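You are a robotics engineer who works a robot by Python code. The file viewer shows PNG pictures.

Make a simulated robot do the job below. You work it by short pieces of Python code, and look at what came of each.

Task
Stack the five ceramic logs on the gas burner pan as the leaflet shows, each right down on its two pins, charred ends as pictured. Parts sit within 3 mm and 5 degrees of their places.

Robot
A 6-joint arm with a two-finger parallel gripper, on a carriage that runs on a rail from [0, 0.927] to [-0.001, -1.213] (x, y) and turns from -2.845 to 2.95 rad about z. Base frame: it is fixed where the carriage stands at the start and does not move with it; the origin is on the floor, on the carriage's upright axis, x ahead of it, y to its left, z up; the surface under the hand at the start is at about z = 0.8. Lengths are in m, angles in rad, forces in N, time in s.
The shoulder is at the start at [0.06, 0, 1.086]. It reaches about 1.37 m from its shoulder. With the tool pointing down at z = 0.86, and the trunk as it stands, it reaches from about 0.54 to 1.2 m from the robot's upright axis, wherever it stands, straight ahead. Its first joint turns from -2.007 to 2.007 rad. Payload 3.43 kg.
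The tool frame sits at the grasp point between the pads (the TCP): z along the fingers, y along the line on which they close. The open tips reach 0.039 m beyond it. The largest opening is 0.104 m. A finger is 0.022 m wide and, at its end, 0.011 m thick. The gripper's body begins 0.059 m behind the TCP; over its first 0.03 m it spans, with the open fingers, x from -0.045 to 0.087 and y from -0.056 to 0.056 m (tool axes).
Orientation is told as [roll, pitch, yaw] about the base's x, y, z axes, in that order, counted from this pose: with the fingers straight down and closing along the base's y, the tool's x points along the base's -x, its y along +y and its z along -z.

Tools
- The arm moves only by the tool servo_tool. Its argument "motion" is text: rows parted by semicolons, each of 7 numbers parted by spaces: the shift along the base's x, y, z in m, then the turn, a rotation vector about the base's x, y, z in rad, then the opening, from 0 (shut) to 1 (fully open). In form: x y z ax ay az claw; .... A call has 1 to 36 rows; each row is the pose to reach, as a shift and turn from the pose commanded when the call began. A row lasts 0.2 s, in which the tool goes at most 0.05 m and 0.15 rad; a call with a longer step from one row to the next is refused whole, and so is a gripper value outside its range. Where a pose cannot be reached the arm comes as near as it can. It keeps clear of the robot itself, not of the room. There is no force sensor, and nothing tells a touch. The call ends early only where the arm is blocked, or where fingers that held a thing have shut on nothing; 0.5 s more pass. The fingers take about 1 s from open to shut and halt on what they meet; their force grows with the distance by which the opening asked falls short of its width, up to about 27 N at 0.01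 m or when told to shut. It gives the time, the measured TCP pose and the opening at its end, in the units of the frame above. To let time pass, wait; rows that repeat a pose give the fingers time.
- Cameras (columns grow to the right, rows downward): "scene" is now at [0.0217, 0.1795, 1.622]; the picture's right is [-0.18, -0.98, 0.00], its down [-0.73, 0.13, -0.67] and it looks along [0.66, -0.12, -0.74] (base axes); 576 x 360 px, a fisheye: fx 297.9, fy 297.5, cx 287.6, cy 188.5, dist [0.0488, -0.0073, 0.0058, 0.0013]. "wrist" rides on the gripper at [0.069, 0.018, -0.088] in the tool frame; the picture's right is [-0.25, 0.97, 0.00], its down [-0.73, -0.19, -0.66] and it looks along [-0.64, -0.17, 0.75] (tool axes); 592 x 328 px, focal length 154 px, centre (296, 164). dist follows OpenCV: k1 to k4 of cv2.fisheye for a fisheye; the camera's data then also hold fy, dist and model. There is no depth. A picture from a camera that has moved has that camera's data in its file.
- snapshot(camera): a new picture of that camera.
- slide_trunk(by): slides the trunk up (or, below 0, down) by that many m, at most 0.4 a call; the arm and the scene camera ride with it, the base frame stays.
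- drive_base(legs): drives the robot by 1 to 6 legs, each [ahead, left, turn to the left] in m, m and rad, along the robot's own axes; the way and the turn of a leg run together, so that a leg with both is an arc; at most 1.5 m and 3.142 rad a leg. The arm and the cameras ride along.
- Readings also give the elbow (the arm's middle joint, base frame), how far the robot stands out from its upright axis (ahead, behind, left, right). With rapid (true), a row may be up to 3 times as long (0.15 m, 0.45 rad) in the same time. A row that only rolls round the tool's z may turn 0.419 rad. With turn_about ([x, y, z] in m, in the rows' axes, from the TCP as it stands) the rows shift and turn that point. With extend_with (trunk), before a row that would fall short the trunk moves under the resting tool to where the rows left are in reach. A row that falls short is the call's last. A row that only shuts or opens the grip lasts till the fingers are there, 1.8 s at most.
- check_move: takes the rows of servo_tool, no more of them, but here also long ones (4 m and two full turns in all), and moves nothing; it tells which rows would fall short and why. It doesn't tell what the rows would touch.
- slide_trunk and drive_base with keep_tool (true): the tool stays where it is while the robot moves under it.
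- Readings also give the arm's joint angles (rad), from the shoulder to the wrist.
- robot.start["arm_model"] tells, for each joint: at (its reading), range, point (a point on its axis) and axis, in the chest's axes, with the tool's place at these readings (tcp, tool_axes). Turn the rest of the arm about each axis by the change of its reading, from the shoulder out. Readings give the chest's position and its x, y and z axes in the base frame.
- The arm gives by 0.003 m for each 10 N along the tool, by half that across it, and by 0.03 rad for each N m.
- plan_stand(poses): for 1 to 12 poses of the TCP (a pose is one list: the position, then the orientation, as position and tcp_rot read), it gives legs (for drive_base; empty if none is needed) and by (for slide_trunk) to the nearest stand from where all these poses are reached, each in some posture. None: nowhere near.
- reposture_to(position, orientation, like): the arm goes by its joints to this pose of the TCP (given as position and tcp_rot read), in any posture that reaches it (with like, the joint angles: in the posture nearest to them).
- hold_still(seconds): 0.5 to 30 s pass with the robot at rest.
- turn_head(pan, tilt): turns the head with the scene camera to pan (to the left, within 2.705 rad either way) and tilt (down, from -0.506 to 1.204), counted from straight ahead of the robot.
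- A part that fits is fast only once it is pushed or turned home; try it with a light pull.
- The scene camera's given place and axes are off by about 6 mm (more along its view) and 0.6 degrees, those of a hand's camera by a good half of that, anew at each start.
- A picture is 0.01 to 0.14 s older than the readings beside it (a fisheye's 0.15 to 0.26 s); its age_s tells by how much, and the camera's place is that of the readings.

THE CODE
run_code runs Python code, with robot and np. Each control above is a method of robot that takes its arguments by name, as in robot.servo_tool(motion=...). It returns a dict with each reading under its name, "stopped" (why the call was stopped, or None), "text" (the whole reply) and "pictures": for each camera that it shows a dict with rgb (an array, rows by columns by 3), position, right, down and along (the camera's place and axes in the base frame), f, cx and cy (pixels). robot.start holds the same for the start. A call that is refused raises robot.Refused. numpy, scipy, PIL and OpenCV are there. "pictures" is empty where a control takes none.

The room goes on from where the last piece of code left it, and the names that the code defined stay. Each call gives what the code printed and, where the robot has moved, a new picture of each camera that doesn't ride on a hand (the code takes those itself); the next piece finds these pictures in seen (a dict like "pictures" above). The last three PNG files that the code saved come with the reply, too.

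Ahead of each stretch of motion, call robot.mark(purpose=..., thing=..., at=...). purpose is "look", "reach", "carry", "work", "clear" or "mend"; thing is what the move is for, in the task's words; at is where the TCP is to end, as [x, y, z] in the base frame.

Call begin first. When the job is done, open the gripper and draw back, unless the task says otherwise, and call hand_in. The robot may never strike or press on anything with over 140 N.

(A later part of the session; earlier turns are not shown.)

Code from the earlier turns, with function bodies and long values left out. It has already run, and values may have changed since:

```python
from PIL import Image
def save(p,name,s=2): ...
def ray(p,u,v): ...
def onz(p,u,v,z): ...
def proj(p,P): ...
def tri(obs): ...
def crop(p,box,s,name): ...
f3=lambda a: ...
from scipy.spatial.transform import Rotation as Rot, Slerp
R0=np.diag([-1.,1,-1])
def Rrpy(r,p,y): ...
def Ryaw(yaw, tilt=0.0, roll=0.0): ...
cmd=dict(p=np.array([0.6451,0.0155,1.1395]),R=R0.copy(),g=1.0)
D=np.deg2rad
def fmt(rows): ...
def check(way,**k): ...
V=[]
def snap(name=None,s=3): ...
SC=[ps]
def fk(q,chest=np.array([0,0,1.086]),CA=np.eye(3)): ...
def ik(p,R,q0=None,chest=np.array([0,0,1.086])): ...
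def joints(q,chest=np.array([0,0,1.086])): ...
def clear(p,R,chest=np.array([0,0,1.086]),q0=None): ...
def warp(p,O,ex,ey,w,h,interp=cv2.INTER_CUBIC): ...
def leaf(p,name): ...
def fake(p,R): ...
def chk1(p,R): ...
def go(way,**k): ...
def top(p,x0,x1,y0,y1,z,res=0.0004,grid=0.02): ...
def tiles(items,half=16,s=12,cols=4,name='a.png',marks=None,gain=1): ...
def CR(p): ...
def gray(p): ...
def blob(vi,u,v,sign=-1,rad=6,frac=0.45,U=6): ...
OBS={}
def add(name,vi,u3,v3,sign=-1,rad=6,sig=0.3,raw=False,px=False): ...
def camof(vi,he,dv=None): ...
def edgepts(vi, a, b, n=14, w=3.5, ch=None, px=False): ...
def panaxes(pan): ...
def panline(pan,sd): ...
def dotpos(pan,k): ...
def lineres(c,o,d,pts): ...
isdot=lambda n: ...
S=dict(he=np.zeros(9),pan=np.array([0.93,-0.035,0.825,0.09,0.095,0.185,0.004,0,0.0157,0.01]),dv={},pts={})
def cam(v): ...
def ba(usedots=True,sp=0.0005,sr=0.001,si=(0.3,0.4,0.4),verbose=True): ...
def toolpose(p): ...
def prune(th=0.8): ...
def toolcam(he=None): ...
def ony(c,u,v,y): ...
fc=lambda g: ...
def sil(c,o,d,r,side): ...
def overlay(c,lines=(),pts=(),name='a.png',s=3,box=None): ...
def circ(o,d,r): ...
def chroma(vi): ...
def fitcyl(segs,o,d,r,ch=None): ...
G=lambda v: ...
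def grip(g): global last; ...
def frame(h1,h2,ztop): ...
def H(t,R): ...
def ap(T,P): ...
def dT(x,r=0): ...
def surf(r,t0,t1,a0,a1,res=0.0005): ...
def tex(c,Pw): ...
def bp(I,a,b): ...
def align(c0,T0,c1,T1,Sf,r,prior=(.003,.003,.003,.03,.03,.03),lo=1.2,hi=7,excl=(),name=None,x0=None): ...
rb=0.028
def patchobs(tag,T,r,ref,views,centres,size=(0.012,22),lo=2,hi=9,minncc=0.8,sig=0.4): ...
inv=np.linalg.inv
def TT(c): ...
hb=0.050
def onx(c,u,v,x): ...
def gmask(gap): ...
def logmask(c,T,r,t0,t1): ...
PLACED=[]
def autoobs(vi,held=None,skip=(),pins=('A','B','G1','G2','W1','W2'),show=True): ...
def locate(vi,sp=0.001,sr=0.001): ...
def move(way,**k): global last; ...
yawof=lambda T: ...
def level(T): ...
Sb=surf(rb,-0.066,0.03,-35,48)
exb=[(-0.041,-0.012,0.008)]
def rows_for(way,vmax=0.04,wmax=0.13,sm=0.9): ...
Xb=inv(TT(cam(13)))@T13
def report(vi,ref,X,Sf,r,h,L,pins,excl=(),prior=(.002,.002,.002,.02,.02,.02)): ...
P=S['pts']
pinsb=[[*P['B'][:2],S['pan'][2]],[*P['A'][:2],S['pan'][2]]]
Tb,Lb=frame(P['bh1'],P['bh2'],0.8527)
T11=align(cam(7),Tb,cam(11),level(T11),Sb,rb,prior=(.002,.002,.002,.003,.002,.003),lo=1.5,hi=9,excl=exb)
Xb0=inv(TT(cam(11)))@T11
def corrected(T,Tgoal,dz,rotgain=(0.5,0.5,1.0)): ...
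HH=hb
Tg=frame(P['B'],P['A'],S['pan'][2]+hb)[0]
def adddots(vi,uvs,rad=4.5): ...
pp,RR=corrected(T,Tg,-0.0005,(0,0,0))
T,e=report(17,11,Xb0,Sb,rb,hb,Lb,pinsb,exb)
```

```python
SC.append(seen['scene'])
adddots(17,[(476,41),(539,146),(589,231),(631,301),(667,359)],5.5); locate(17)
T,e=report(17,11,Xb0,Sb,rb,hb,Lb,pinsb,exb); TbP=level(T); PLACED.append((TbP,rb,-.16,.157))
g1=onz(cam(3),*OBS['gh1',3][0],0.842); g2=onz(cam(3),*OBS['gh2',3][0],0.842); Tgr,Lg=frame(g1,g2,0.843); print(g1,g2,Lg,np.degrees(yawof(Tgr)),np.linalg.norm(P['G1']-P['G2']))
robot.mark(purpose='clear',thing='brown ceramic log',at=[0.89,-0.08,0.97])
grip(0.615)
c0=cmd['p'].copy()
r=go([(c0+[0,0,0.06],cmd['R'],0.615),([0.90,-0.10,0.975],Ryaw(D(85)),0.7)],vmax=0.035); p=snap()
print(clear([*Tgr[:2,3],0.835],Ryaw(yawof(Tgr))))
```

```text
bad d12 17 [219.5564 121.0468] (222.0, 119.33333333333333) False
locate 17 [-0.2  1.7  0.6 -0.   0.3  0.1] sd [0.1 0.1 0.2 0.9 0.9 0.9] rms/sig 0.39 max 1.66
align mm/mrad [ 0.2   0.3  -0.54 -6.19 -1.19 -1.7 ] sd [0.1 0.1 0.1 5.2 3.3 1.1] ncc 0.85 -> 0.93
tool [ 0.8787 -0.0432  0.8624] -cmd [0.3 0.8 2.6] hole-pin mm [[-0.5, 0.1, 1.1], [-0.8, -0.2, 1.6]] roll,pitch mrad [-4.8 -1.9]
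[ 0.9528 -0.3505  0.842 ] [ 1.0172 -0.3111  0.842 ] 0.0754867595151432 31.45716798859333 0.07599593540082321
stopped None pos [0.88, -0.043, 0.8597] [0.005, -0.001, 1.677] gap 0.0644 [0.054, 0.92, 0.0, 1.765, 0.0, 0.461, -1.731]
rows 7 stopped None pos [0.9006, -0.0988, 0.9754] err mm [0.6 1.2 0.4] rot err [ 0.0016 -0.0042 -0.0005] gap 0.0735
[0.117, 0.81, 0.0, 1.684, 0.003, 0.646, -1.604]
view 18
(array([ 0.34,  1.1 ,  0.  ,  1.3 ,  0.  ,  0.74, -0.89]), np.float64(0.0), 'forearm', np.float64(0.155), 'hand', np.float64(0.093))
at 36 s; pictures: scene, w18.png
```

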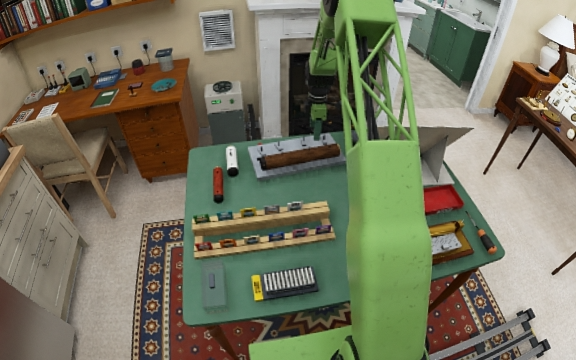

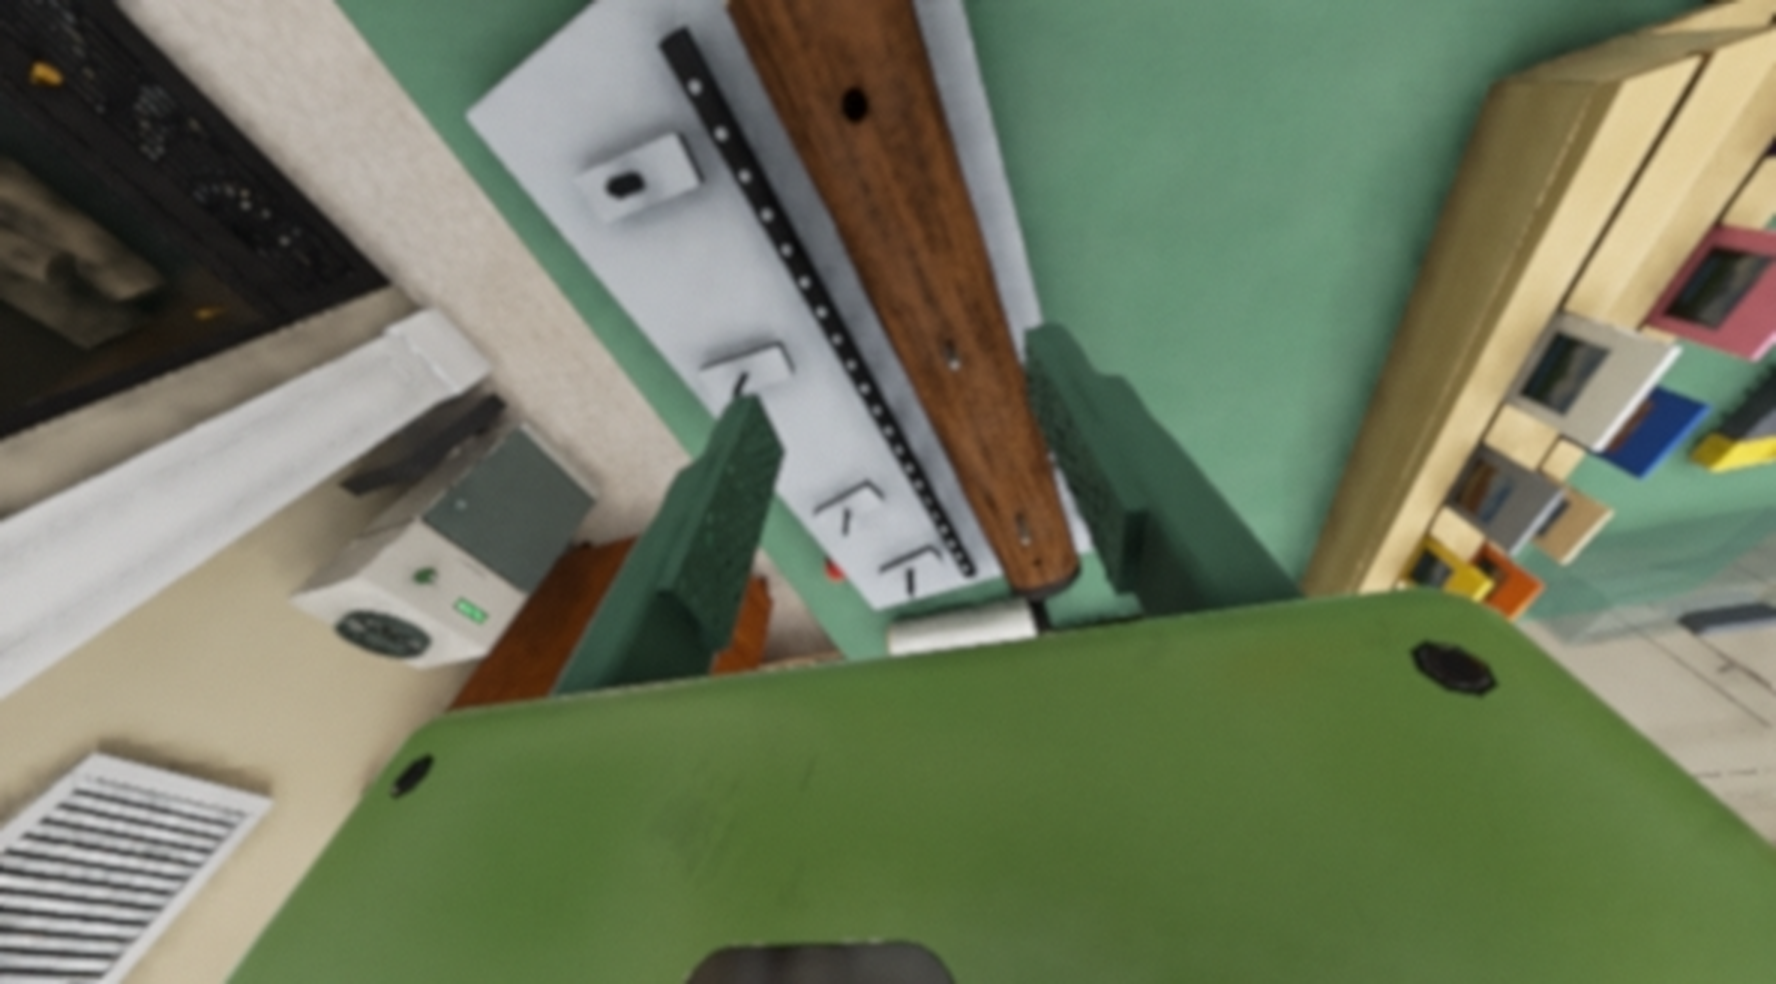

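```python
SC.append(seen['scene'])
autoobs(18); adddots(18,[(695,87),(721,134),(745,176),(767,215),(787,249),(807,282)],3.5); locate(18)
print('hole',onz(cam(18),*blob(18,f3(855),f3(105),rad=9)[0],0.877),P['B'])
yg=yawof(Tgr); g=Tgr[:3,3]
print(chk1([g[0],g[1],0.833],Ryaw(yg)))
robot.mark(purpose='reach',thing='grey ceramic log',at=[g[0],g[1],0.833])
r=go([([0.975,-0.26,0.96],Ryaw(D(45)),0.65),([g[0],g[1],0.91],Ryaw(yg),0.6)]); p=snap()
```

```text
bad d8 18 [297.6798 150.8398] (np.float64(299.0585995581772), np.float64(150.10826552728503)) False
bad d9 18 [294.2815 144.3006] (np.float64(295.4847148810147), np.float64(143.74018347289373)) False
bad d10 18 [290.483  137.4368] (np.float64(291.66520417694346), np.float64(136.93443573106583)) False
bad d11 18 [286.4492 130.1918] (np.float64(287.57384422417573), np.float64(129.64429677953098)) False
bad d12 18 [282.0501 122.3309] (np.float64(283.1805412449021), np.float64(121.81614439381121)) False
bad d13 18 [277.3395 113.8432] (np.float64(278.4505894254742), np.float64(113.38813845061199)) False
bad d14 18 [272.4739 104.529 ] (np.float64(273.3437521919111), np.float64(104.28858390998512)) False
bad d15 18 [266.7353  94.6803] (np.float64(267.8131147593229), np.float64(94.43388624476191)) False
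bad d16 18 [260.4795  84.2089] (np.float64(261.8036386449542), np.float64(83.72597581756021)) False
view 18 ['G1', 'G2', 'W2', 'd17', 'd18', 'd19', 'd20'] [('n', 10), ('f', 10), ('l', 9), ('r', 6)]
bad d16 18 [260.7452  83.5725] (262.0, 82.66666666666667) False
bad d15 18 [267.0894  94.2953] (268.6666666666667, 93.66666666666667) False
locate 18 [ 0.2  0.9  0.1 -0.9 -0.3 -0.8] sd [0.2 0.2 0.3 1.  1.  0.9] rms/sig 0.73 max 2.88
hole [ 0.8913 -0.1617  0.877 ] [ 0.8922 -0.1613  0.8386]
every row is in reach
rows 10 stopped None pos [0.9837, -0.3325, 0.9101] err mm [-1.3 -1.7  0.1] rot err [ 0.002   0.0024 -0.004 ] gap 0.0635
[0.346, 1.028, 0.0, 1.292, 0.0, 0.826, -0.892]
view 19
at 38 s; pictures: scene, w19.png
```

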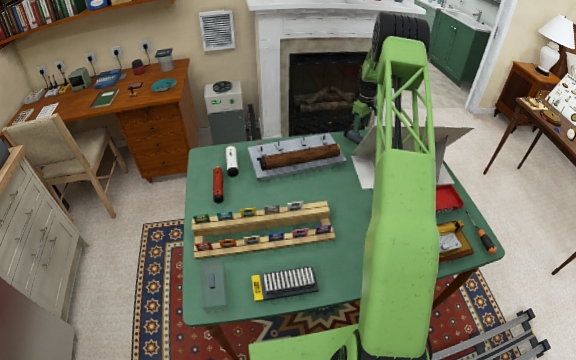

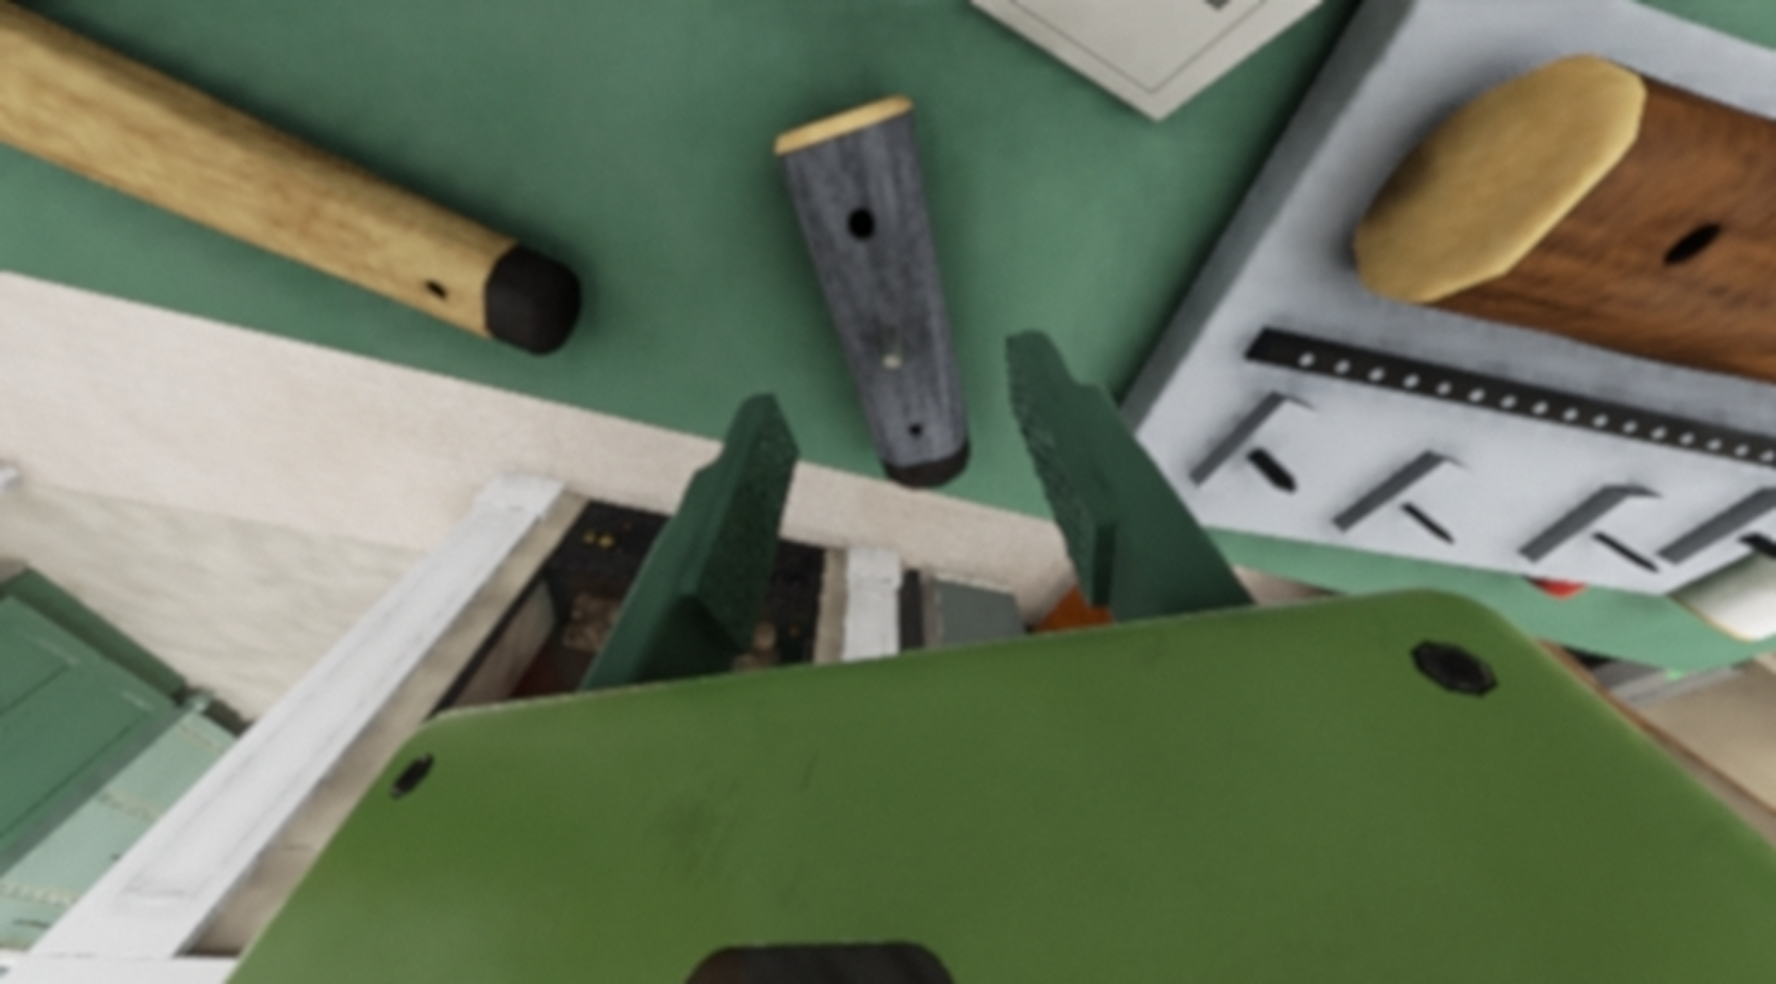

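```python
SC.append(seen['scene'])
for k in [('d17',18),('G1',18)]: OBS.pop(k,None)
autoobs(19,skip=('n','l'))
for n,u,v,rad in [('gh1',861,223,8),('gh2',916,430,4),('W2',1272,470,13),('W1',1428,523,14),('th2',436,290,6),('bH1',1692,244,14)]: add(n,19,u,v,rad=rad,sig=0.3 if rad<10 else 0.5)
add('bH1',18,855,105,rad=9); add('gp',19,892,361,1,4,0.6); add('gp',3,950,268,1,4,0.6)
for k,(u,v) in enumerate([(1307,359),(1342,367),(1377,374),(1411,381),(1444,388)]): add('d%d'%(20-k),19,u,v,1,3.5,0.4)
import time; t0=time.time(); ba(sp=0.0008); prune(); print(time.time()-t0)
P=S['pts']; Tgr,Lg=frame(P['gh1'],P['gh2'],(P['gh1'][2]+P['gh2'][2])/2+0.001); print(Tgr[:3,3],Lg,np.degrees(yawof(Tgr)),cam(19)['t']-cmd['p'])
Image.fromarray(np.hstack([top(cam(v),0.9,1.07,-0.42,-0.25,0.835,res=0.0002,grid=0.01) for v in(3,19)])).save('a.png')
```

```text
view 19 ['G2', 'W1', 'W2', 'd6', 'd7', 'd8', 'd9', 'd10', 'd11', 'd12', 'd13', 'd14', 'd15', 'd16', 'd17', 'd18', 'd19', 'd20'] [('f', 10), ('r', 10)]
view 0 rms 0.09 dv [-0.4  0.1 -0.3  0.1  0.3  0.1] []
view 1 rms 0.10 dv [-0.2  0.4  0.5  0.2  0.1  0.4] []
view 2 rms 0.06 dv [-0.5 -0.1  0.5 -0.1  0.  -0.3] []
view 3 rms 0.10 dv [-0.1  0.1 -0.7 -0.  -0.1  0.3] []
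view 5 rms 0.08 dv [ 0.9 -0.4 -0.5 -0.2  0.4  0.2] []
view 6 rms 0.21 dv [-1.  -0.2  0.2 -0.3 -0.3 -0.2] [('G2', [-0.9, -0.1])]
view 7 rms 0.06 dv [ 0.5 -0.2 -0.2  0.1  0.  -0.1] []
view 9 rms 0.04 dv [ 0.4 -0.  -0.  -0.2 -0.1  0.3] []
view 10 dv [ 0.2  0.   0.1 -0.  -0.   0.1]
view 11 dv [-0.2 -0.  -0.2  0.   0.  -0.1]
view 14 rms 0.06 dv [ 0.3 -0.5  0.4 -0.3 -0.1 -0.2] []
view 15 rms 0.07 dv [-0.1 -0.1  0.1  0.1 -0.2 -0.1] []
view 16 rms 0.11 dv [ 0.6  0.5 -0.2  0.1 -0.6  0.1] []
view 17 rms 0.06 dv [-0.3  0.6  0.5 -0.1  0.4  0.1] []
view 18 rms 0.23 dv [ 0.   0.  -0.2 -0.3 -0.  -0.3] [('G2', [-0.0, 0.7])]
view 19 rms 0.09 dv [-0.2 -0.3  0.   0.3 -0.1 -0.1] []
  edge 3 r [-0.2  0.3  0.6  0.3  0.4  0.8  0.8  0.6]
cost 40.62352302417553 n 519
he [-0.0048 -0.0027 -0.0006  0.0027  0.0055 -0.0078 -0.2355 -0.0377  0.1906] 
 sd [0.0004 0.0004 0.0036 0.001  0.0016 0.0017 0.2509 0.1993 0.2802]
pan [ 0.9289 -0.0373  0.8276  0.1069  0.0947  0.1848  0.0021 -0.      0.015
  0.0123] 
 sd [0.0003 0.0003 0.0037 0.0017 0.0002 0.0003 0.0001 0.0001 0.     0.0002]
A [0.8665 0.0765 0.8397] [0.5 0.4 3.7]
B [ 0.8922 -0.1617  0.8388] [0.4 0.4 3.7]
G1 [0.9544 0.1024 0.8504] [0.6 0.4 3.7]
G2 [0.9758 0.0293 0.8501] [0.4 0.4 3.7]
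W1 [ 0.9897 -0.0795  0.8497] [0.4 0.5 3.7]
W2 [ 0.9867 -0.1693  0.849 ] [0.5 0.5 3.7]
bH1 [ 0.8913 -0.1621  0.8764] [0.4 0.4 3.7]
bh1 [0.7115 0.1302 0.8516] [0.5 0.5 3.7]
bh2 [ 0.7419 -0.1071  0.8505] [0.4 0.4 3.7]
bp1 [0.7226 0.0469 0.8716] [0.6 0.8 4.2]
bp2 [ 0.736  -0.063   0.8699] [0.7 1.9 4.5]
bt0 [0.7156 0.0651 0.8514] [0.5 0.4 3.8]
bt1 [0.7327 0.0653 0.8493] [0.4 0.4 3.8]
bt2 [0.7223 0.0222 0.852 ] [0.4 0.6 3.8]
bt3 [0.739  0.0328 0.8489] [0.4 0.5 3.8]
bt4 [ 0.731  -0.0154  0.8513] [0.4 0.8 3.8]
gh1 [ 0.9526 -0.3521  0.8401] [0.6 0.6 3.8]
gh2 [ 1.0172 -0.3121  0.8403] [0.6 0.6 3.7]
gp [ 0.9833 -0.3331  0.8603] [0.8 0.7 3.9]
3.7932772636413574
[ 0.9849 -0.3321  0.8412] 0.07598089904370735 31.759289133315082 [-0.0004 -0.0014  0.    ]
at 38 s; pictures: a.png
```

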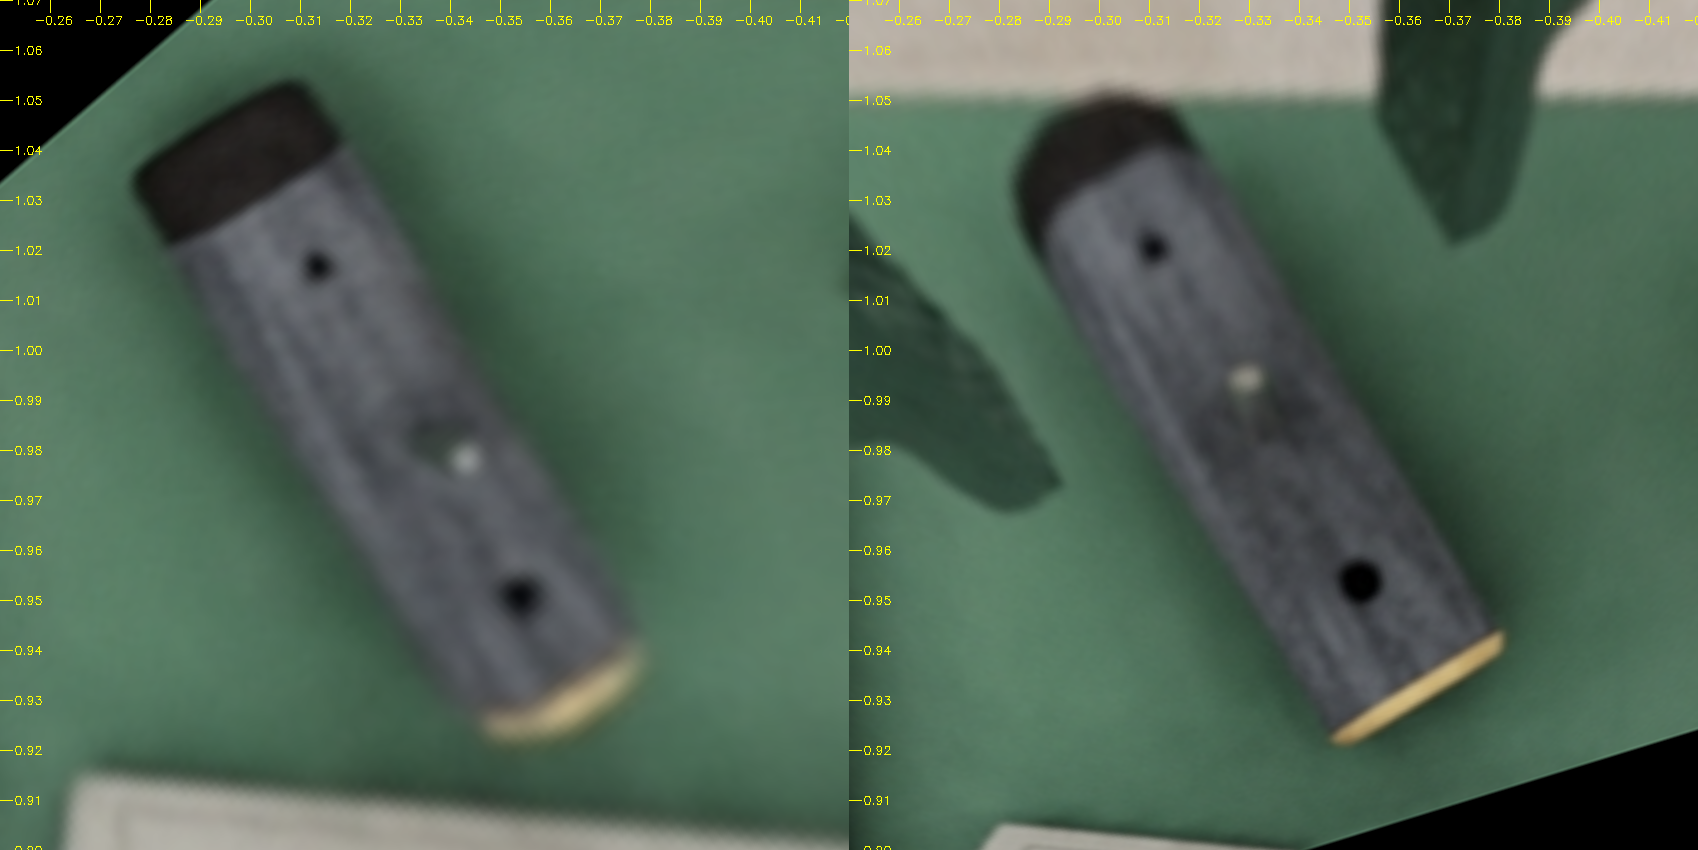

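```python
ZT=0.8028
def lift(h=0.025):
    rows=[np.r_[0,0,z*h/0.025,0,0,0,0] for z in(0.003,0.010,0.019,0.025)]
    return move([(cmd['p']+[0,0,h],cmd['R'],0)],rows=rows)
err=cam(19)['t']-cmd['p']; tgt=np.array([*Tgr[:2,3],0.833])
r=go([(tgt-err,Ryaw(yawof(Tgr)+0.002),0.55)],vmax=0.025); p=snap(); autoobs(20,skip=('n','l'),pins=()); locate(20); print(cam(20)['t'],tgt)
rg=0.0215; hg=Tgr[2,3]-ZT
def holes(vi,T,L,dz=-0.001):
    c=cam(vi); out=[]
    for s,dia in((-1,.009),(1,.006)):
        X=ap(T,[s*L/2,0,dz]); uv=proj(c,X); rad=np.abs(proj(c,circ(X,np.array([0,0,1.]),dia/2))-uv).max()*1.3+2.5
        if not(2<uv[1]<214): out.append(None); continue
        b,ok,_=blob(vi,*uv,rad=rad); b,ok,_=blob(vi,*b,rad=rad); out.append(b if ok else None)
        print('  hole',s,np.round(uv,1),np.round(b-uv,2),ok,'log-frame mm',np.round((onz(c,*b,X[2])-X)@T[:3,:3]*1000,1))
    return out
hh=holes(20,Tgr,Lg)
assert abs(ap(inv(Tgr),cam(20)['t'])[1])<0.003
grip(0.0)
robot.mark(purpose='carry',thing='grey ceramic log',at=[0.965,0.066,0.869])
lift(); p=snap()
```

```text
rows 6 stopped None pos [0.9856, -0.3301, 0.8327] err mm [ 0.3  0.6 -0.3] rot err [ 0.0003  0.0014 -0.0023] gap 0.0572
[0.342, 1.107, 0.0, 1.29, 0.0, 0.749, -0.897]
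view 20
view 20 [] [('f', 7), ('r', 10)]
locate 20 [-1.9  0.6 -0.9 -0.7  0.6  0.1] sd [0.9 0.8 0.6 1.1 1.  1. ] rms/sig 0.83 max 1.88
[ 0.9854 -0.3299  0.8326] [ 0.9849 -0.3321  0.833 ]
  hole -1 [277. 102.] [ 0.48 -0.07] True log-frame mm [0.  0.3 0. ]
  hole 1 [306.4 192.7] [ 0.24 -0.08] True log-frame mm [-0.   0.2  0. ]
stopped None pos [0.9855, -0.3302, 0.8331] [0.003, 0.001, 0.554] gap 0.0434 [0.342, 1.107, 0.0, 1.29, 0.0, 0.749, -0.899]
rows 4 stopped None pos [0.9868, -0.3305, 0.8579] err mm [ 1.5  0.2 -0.1] rot err [ 0.0003  0.0014 -0.0023] gap 0.0434
view 21
at 42 s; pictures: scene, w20.png, w21.png
```

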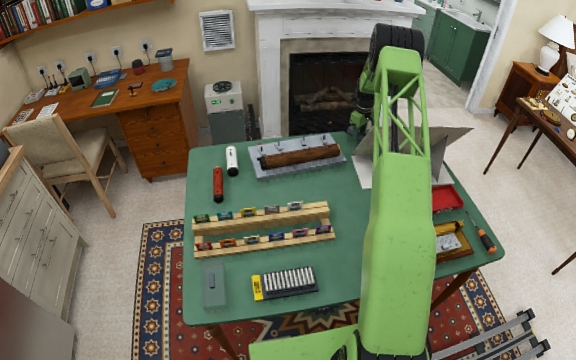

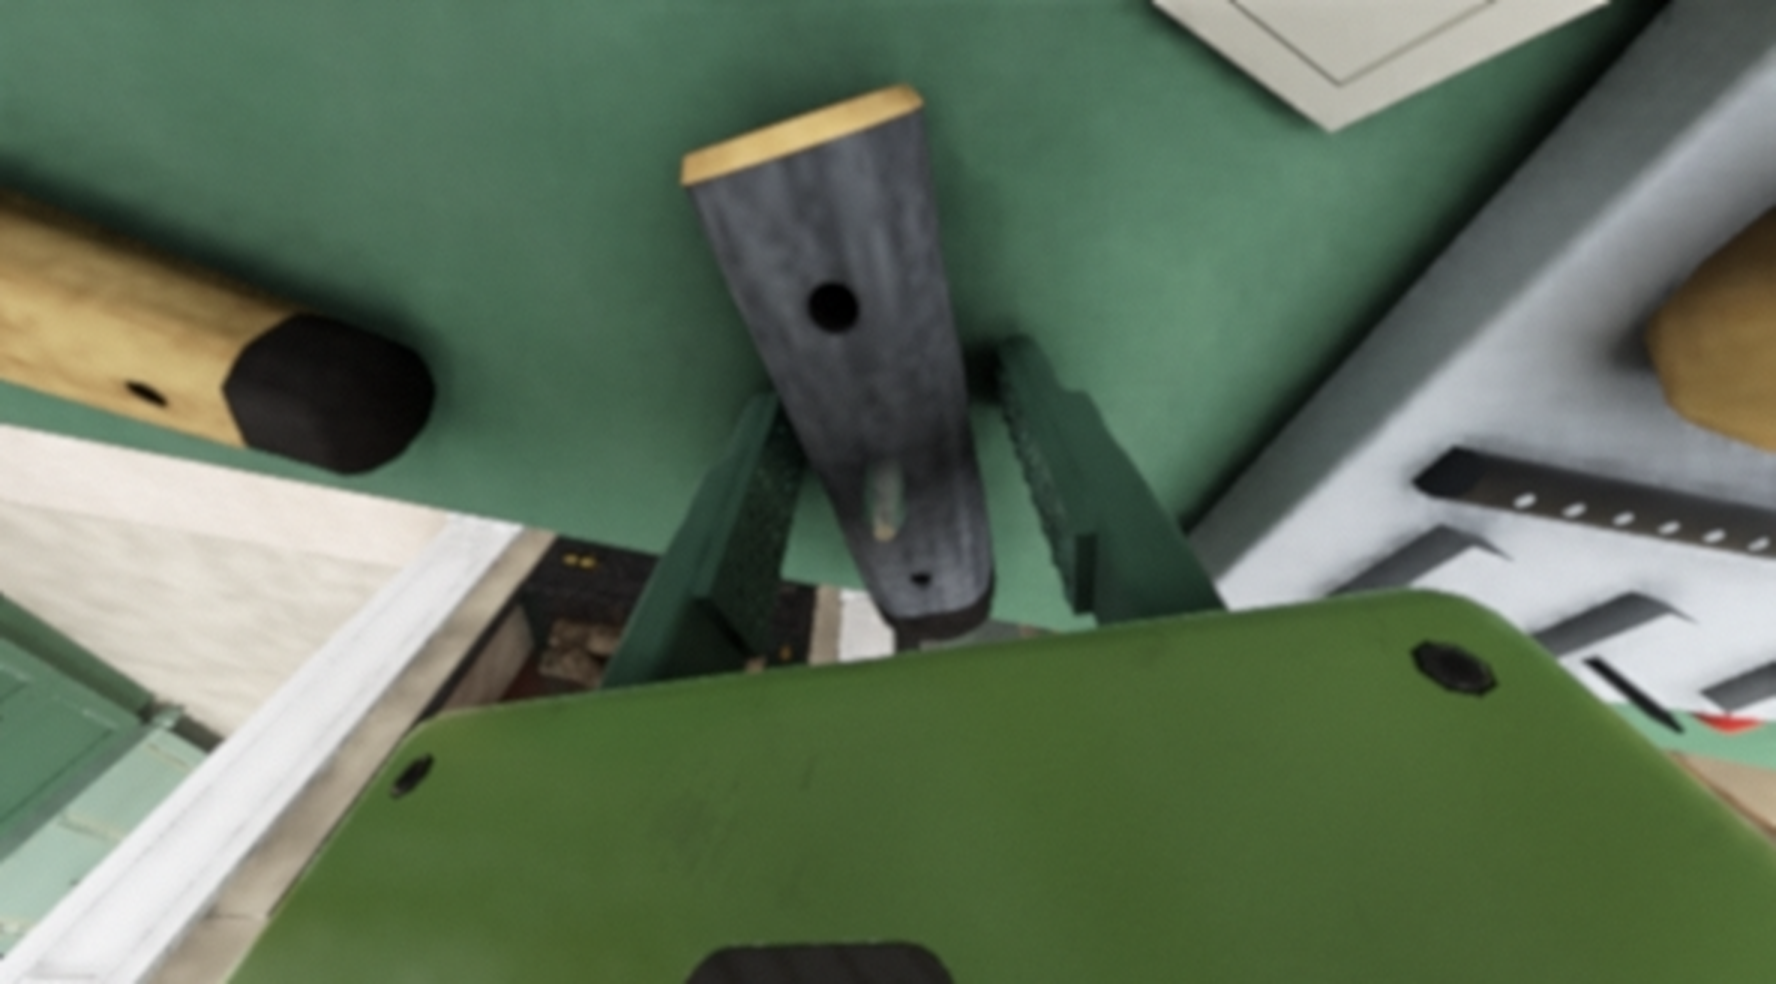

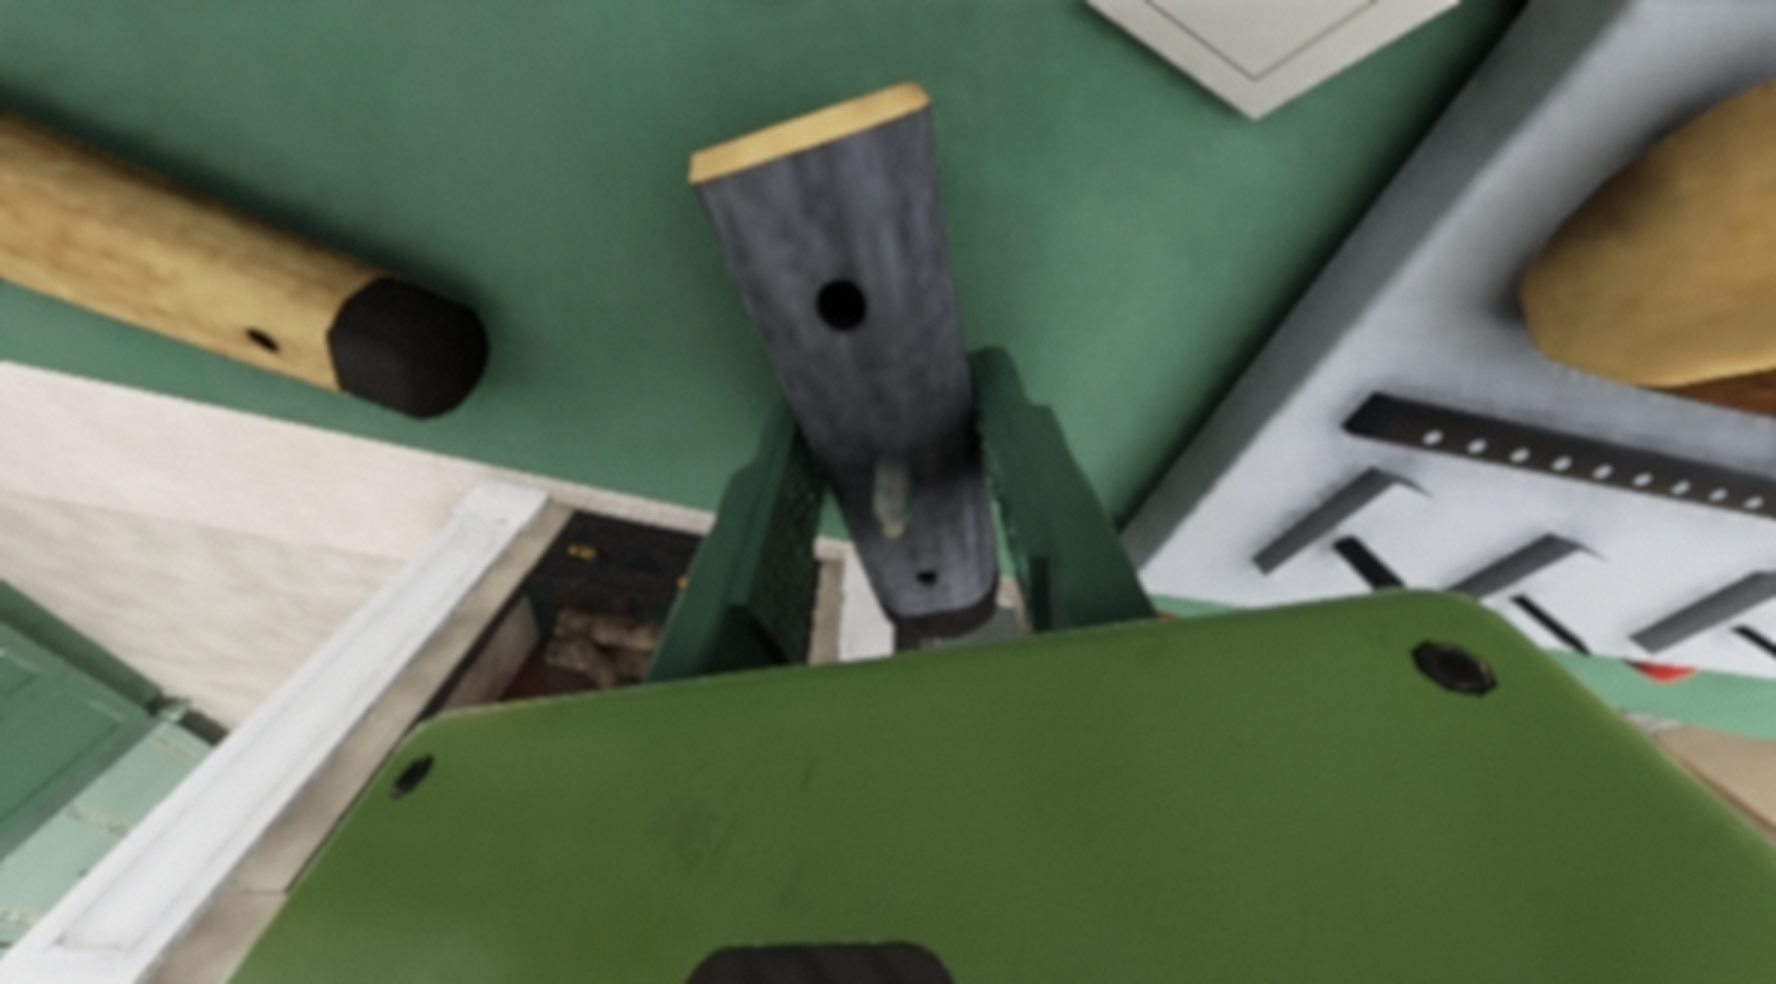

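```python
OBS['gh1',20]=(hh[0],0.3); OBS['gh2',20]=(hh[1],0.3); add('th2',20,146,393,rad=10,sig=0.5)
for k,(u,v) in enumerate([(1525,500),(1574,510),(1622,519),(1669,528)]): add('d%d'%(20-k),20,u,v,1,5,0.5)
ba(sp=0.0008,verbose=False); P=S['pts']; print(P['gh1'],P['gh2'],P['th2'],S['he'],S['pan'])
Tgr,Lg=frame(P['gh1'],P['gh2'],(P['gh1'][2]+P['gh2'][2])/2+0.001); hg=Tgr[2,3]-(S['pan'][2]-0.025)
Xg0=inv(TT(cam(20)))@Tgr; Sg=surf(rg,-0.064,0.055,-38,52,res=0.0004); exg=[(-0.008,0.03,0.009)]
T=align(cam(20),Tgr,cam(21),TT(cam(21))@Xg0,Sg,rg,excl=exg,name='a.png',x0=np.array([0,.0012,0,0,0,0])); holes(21,T,Lg); Xg=inv(TT(cam(21)))@T
ZS=S['pan'][2]+0.011; HH=hg
Tg=frame(P['G1'],P['G2'],ZS+hg)[0]; pinsg=[[*P[n][:2],ZS] for n in('G1','G2')]
G_=Tg@inv(Xg); gp=G_[:3,3]; Rg=G_[:3,:3]; print(gp,Rot.from_matrix(Rg@R0).as_euler('xyz'),hg)
c0=cmd['p'].copy()
way=[([c0[0],c0[1]+0.01,0.925],cmd['R'],0),([0.985,-0.24,0.95],Ryaw(D(12)),0),([0.97,0.02,0.945],Ryaw(D(-62)),0),([gp[0],gp[1],0.925],Rg,0),([gp[0],gp[1],gp[2]+0.04],Rg,0)]
r=go(way,vmax=0.035,wmax=0.14); p=snap()
autoobs(22,held=(TT(cam(22))@Xg,rg,-.066,.07),pins=('W1','W2')); locate(22)
T,e=report(22,20,Xg0,Sg,rg,hg,Lg,pinsg,exg); holes(22,T,Lg);
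```

```text
[ 0.9529 -0.3521  0.8403] [ 1.0175 -0.3121  0.8405] [ 1.0157 -0.4852  0.8355] [-0.0048 -0.0026 -0.0009  0.0029  0.006  -0.0088 -0.229   0.0215  0.1549] [ 0.929  -0.0373  0.8279  0.1078  0.0947  0.1849  0.0021 -0.0001  0.015
  0.0123]
align mm/mrad [ -0.07   1.26  -0.18 -13.19   3.32   2.36] sd [0.1 0.2 0.1 8.2 1.9 0.9] ncc 0.76 -> 0.99
  hole -1 [280.1 101.3] [ 0.06 -0.11] True log-frame mm [-0.  0.  0.]
  hole 1 [308.5 191.9] [0.1 0.1] True log-frame mm [0.1 0.1 0. ]
[0.9654 0.0646 0.869 ] [ 0.0157 -0.0002 -1.288 ] 0.03849634225680354
rows 18 stopped None pos [0.967, 0.0665, 0.9097] err mm [1.6 1.9 0.7] rot err [ 0.0028 -0.0016 -0.001 ] gap 0.0434
[-0.07, 0.937, 0.0, 1.534, 0.009, 0.653, 1.353]
view 22
view 22 [] [('n', 2), ('f', 10), ('l', 8)]
locate 22 [ 0.2 -0.5  0.4 -0.   0.   0. ] sd [0.2 0.2 0.3 1.  1.  1. ] rms/sig 0.24 max 0.71
align mm/mrad [ 0.21  1.26 -0.45 -6.33 -4.37  2.35] sd [0.1 0.2 0.1 8.  2.  0.9] ncc 0.74 -> 0.95
tool [0.9658 0.0651 0.9106] -cmd [0.4 0.6 1.6] hole-pin mm [[0.7, 0.1, 41.0], [0.6, 0.3, 41.6]] roll,pitch mrad [ 7.9 -7.7]
  hole -1 [280.  101.3] [ 0.09 -0.16] True log-frame mm [-0.1  0.1 -0. ]
  hole 1 [308.4 192. ] [0.03 0.15] True log-frame mm [ 0.2 -0.  -0. ]
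at 46 s; pictures: scene, a.png, w22.png
```

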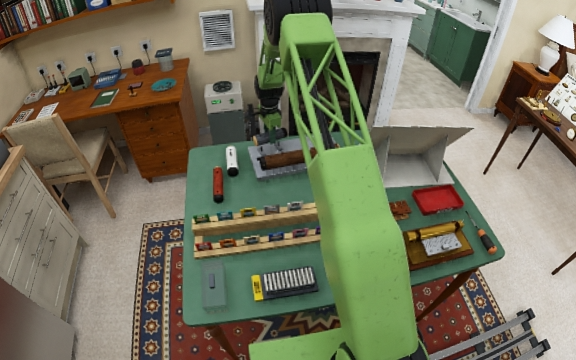

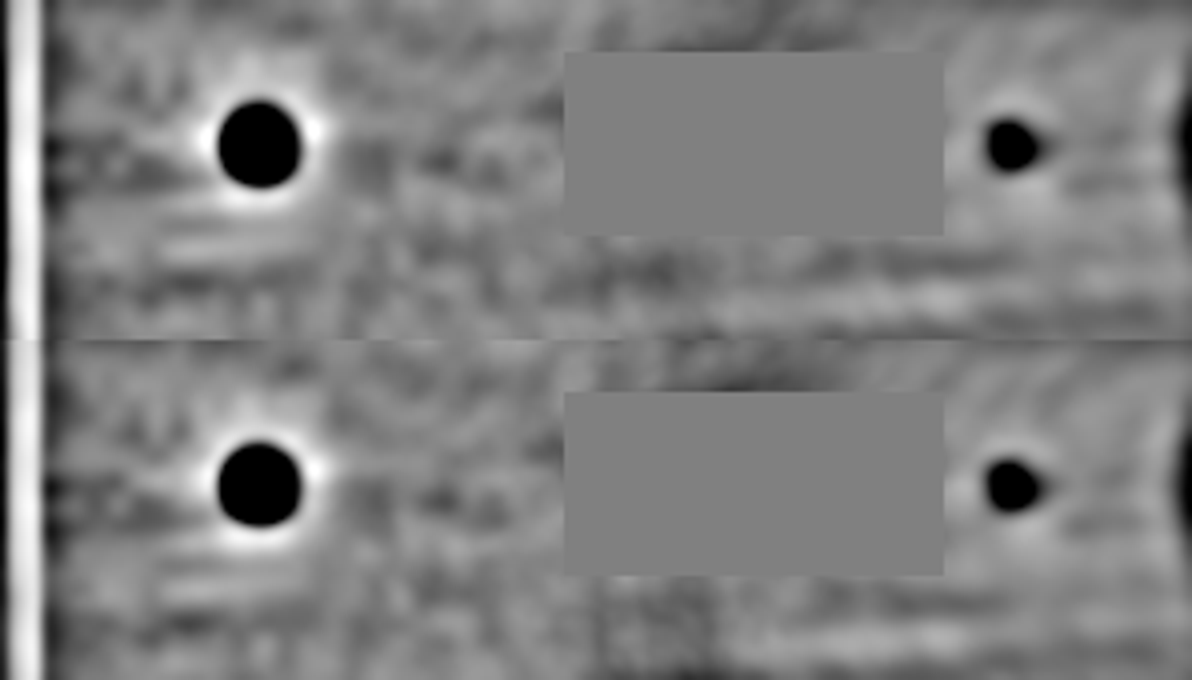

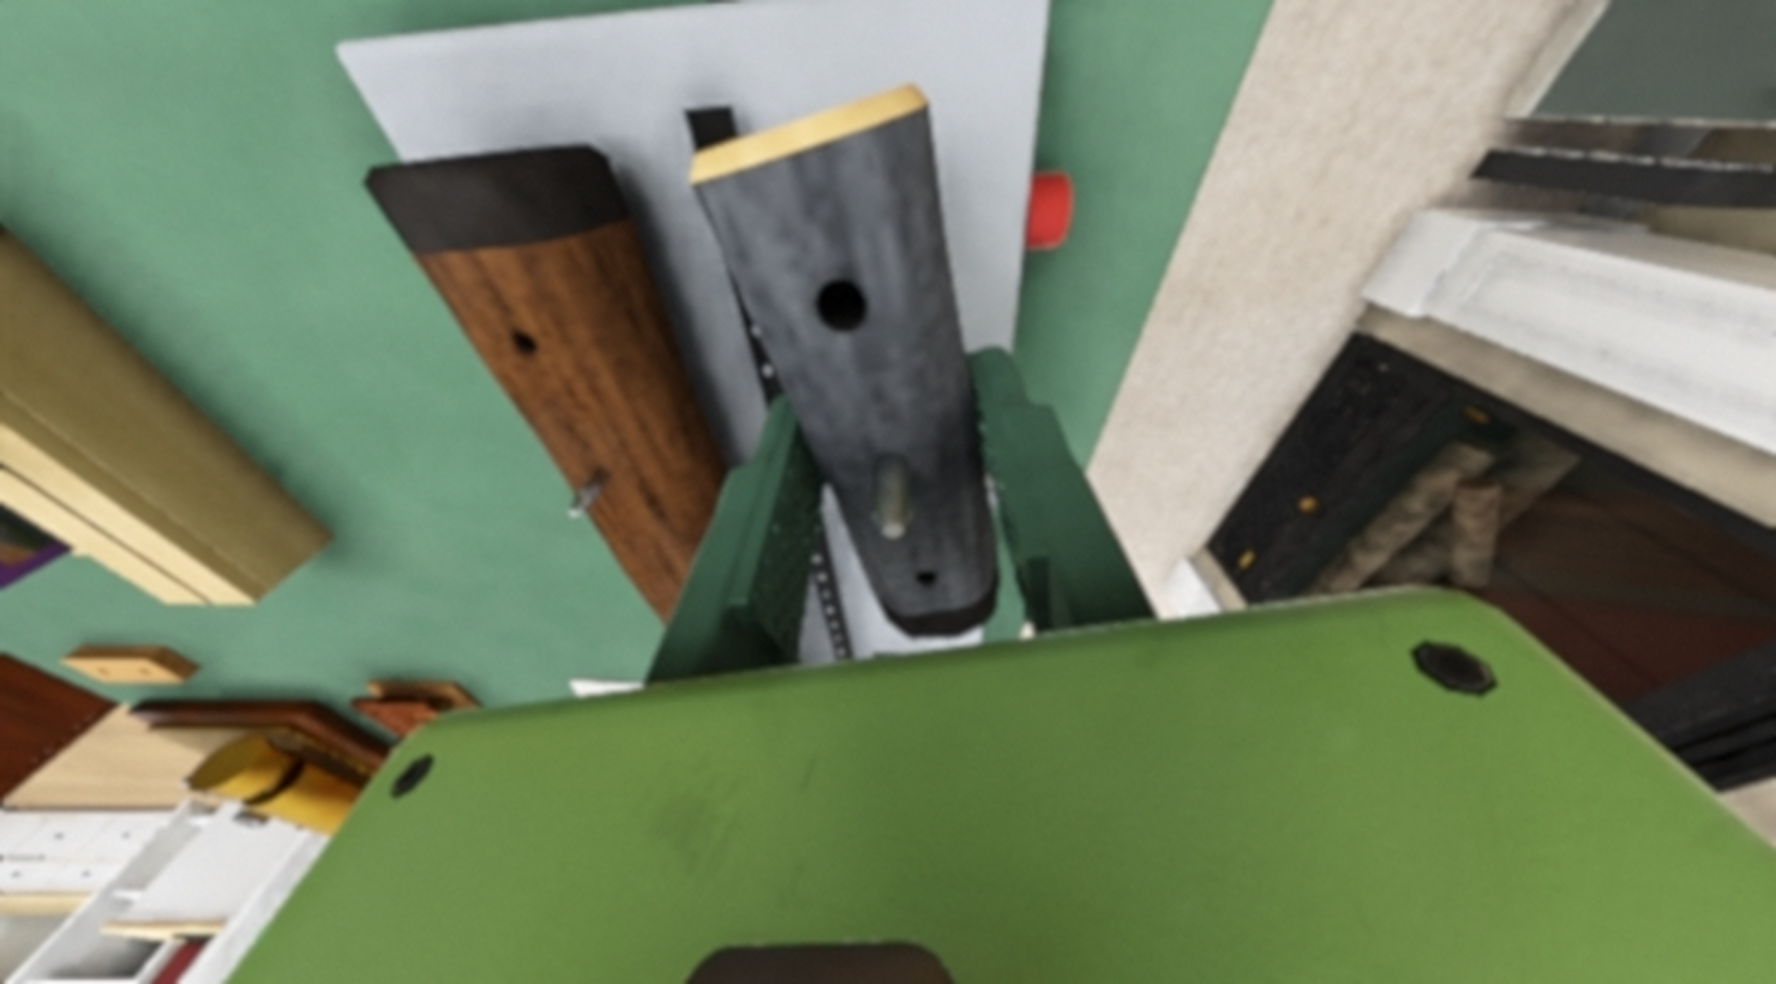

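```python
SC.append(seen['scene']); add('bH2',22,524,343,rad=8)
def lower(T,Tg,dz,lead,rotgain=(0,0,0.5),vmax=0.005):
    pp,RR=corrected(T,Tg,dz,rotgain); print('step',np.round((pp-cmd['p'])*1000,1))
    go([([pp[0],pp[1],cmd['p'][2]-lead],RR,0),(pp,RR,0)],vmax=vmax,sm=0.4); snap(); return len(V)-1
def meas(vi,ref,X0,Sf,r,h,L,pins,ex,ext,skip=()):
    autoobs(vi,held=(TT(cam(vi))@X0,r,*ext),pins=(),skip=skip); locate(vi); return report(vi,ref,X0,Sf,r,h,L,pins,ex)
vi=lower(T,Tg,0.018,0.010,(0.4,0.3,0.5))
T,e=meas(vi,20,Xg0,Sg,rg,hg,Lg,pinsg,exg,(-.066,.07))
if e[:,2].max()<0.0197 and np.abs(e[:,:2]).max()<0.002:
    vi=lower(T,Tg,-0.0008,0.006,(0,0,0)); T,e=meas(vi,20,Xg0,Sg,rg,hg,Lg,pinsg,exg,(-.066,.07))
```

```text
step [ -0.6  -0.3 -23.3]
rows 7 stopped None pos [0.9657, 0.0651, 0.886] err mm [0.9 0.8 0.3] rot err [ 0.0007 -0.0045  0.0009] gap 0.0434
[-0.072, 0.963, 0.0, 1.539, 0.007, 0.623, 1.353]
view 23
view 23 ['d3'] [('n', 2), ('f', 9), ('l', 4)]
locate 23 [-0.3 -0.3  1.3  0.1  0.3  0.1] sd [0.1 0.2 0.2 1.  1.  0.9] rms/sig 0.36 max 1.32
align mm/mrad [ 0.12  1.25 -0.35 -8.23 -2.9   2.17] sd [0.1 0.2 0.1 8.1 2.1 1. ] ncc 0.74 -> 0.95
tool [0.9649 0.0653 0.8854] -cmd [ 0.1  1.  -0.3] hole-pin mm [[-0.3, 0.4, 16.0], [-0.4, 0.5, 16.4]] roll,pitch mrad [ 5.3 -5. ]
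step [  0.4  -0.5 -17. ]
rows 6 stopped None pos [0.9667, 0.0653, 0.8684] err mm [ 1.5  1.5 -0.3] rot err [ 0.0001 -0.0026  0.0009] gap 0.0434
[-0.07, 0.983, 0.0, 1.538, 0.009, 0.607, 1.349]
view 24
view 24 ['d0', 'd1', 'd2', 'd3'] [('n', 2), ('f', 8)]
locate 24 [-0.4  0.3  1.2  0.   0.   0.1] sd [0.1 0.1 0.2 1.  0.9 1. ] rms/sig 0.42 max 1.20
align mm/mrad [ -0.01   1.23  -0.2  -11.07   0.66   1.83] sd [0.1 0.2 0.1 8.  2.1 1. ] ncc 0.75 -> 0.96
tool [0.9657 0.0638 0.8694] -cmd [0.5 0.  0.7] hole-pin mm [[0.3, -0.8, 0.4], [0.2, -0.7, 0.3]] roll,pitch mrad [1.3 0.1]
at 49 s; pictures: scene, w23.png, w24.png
```

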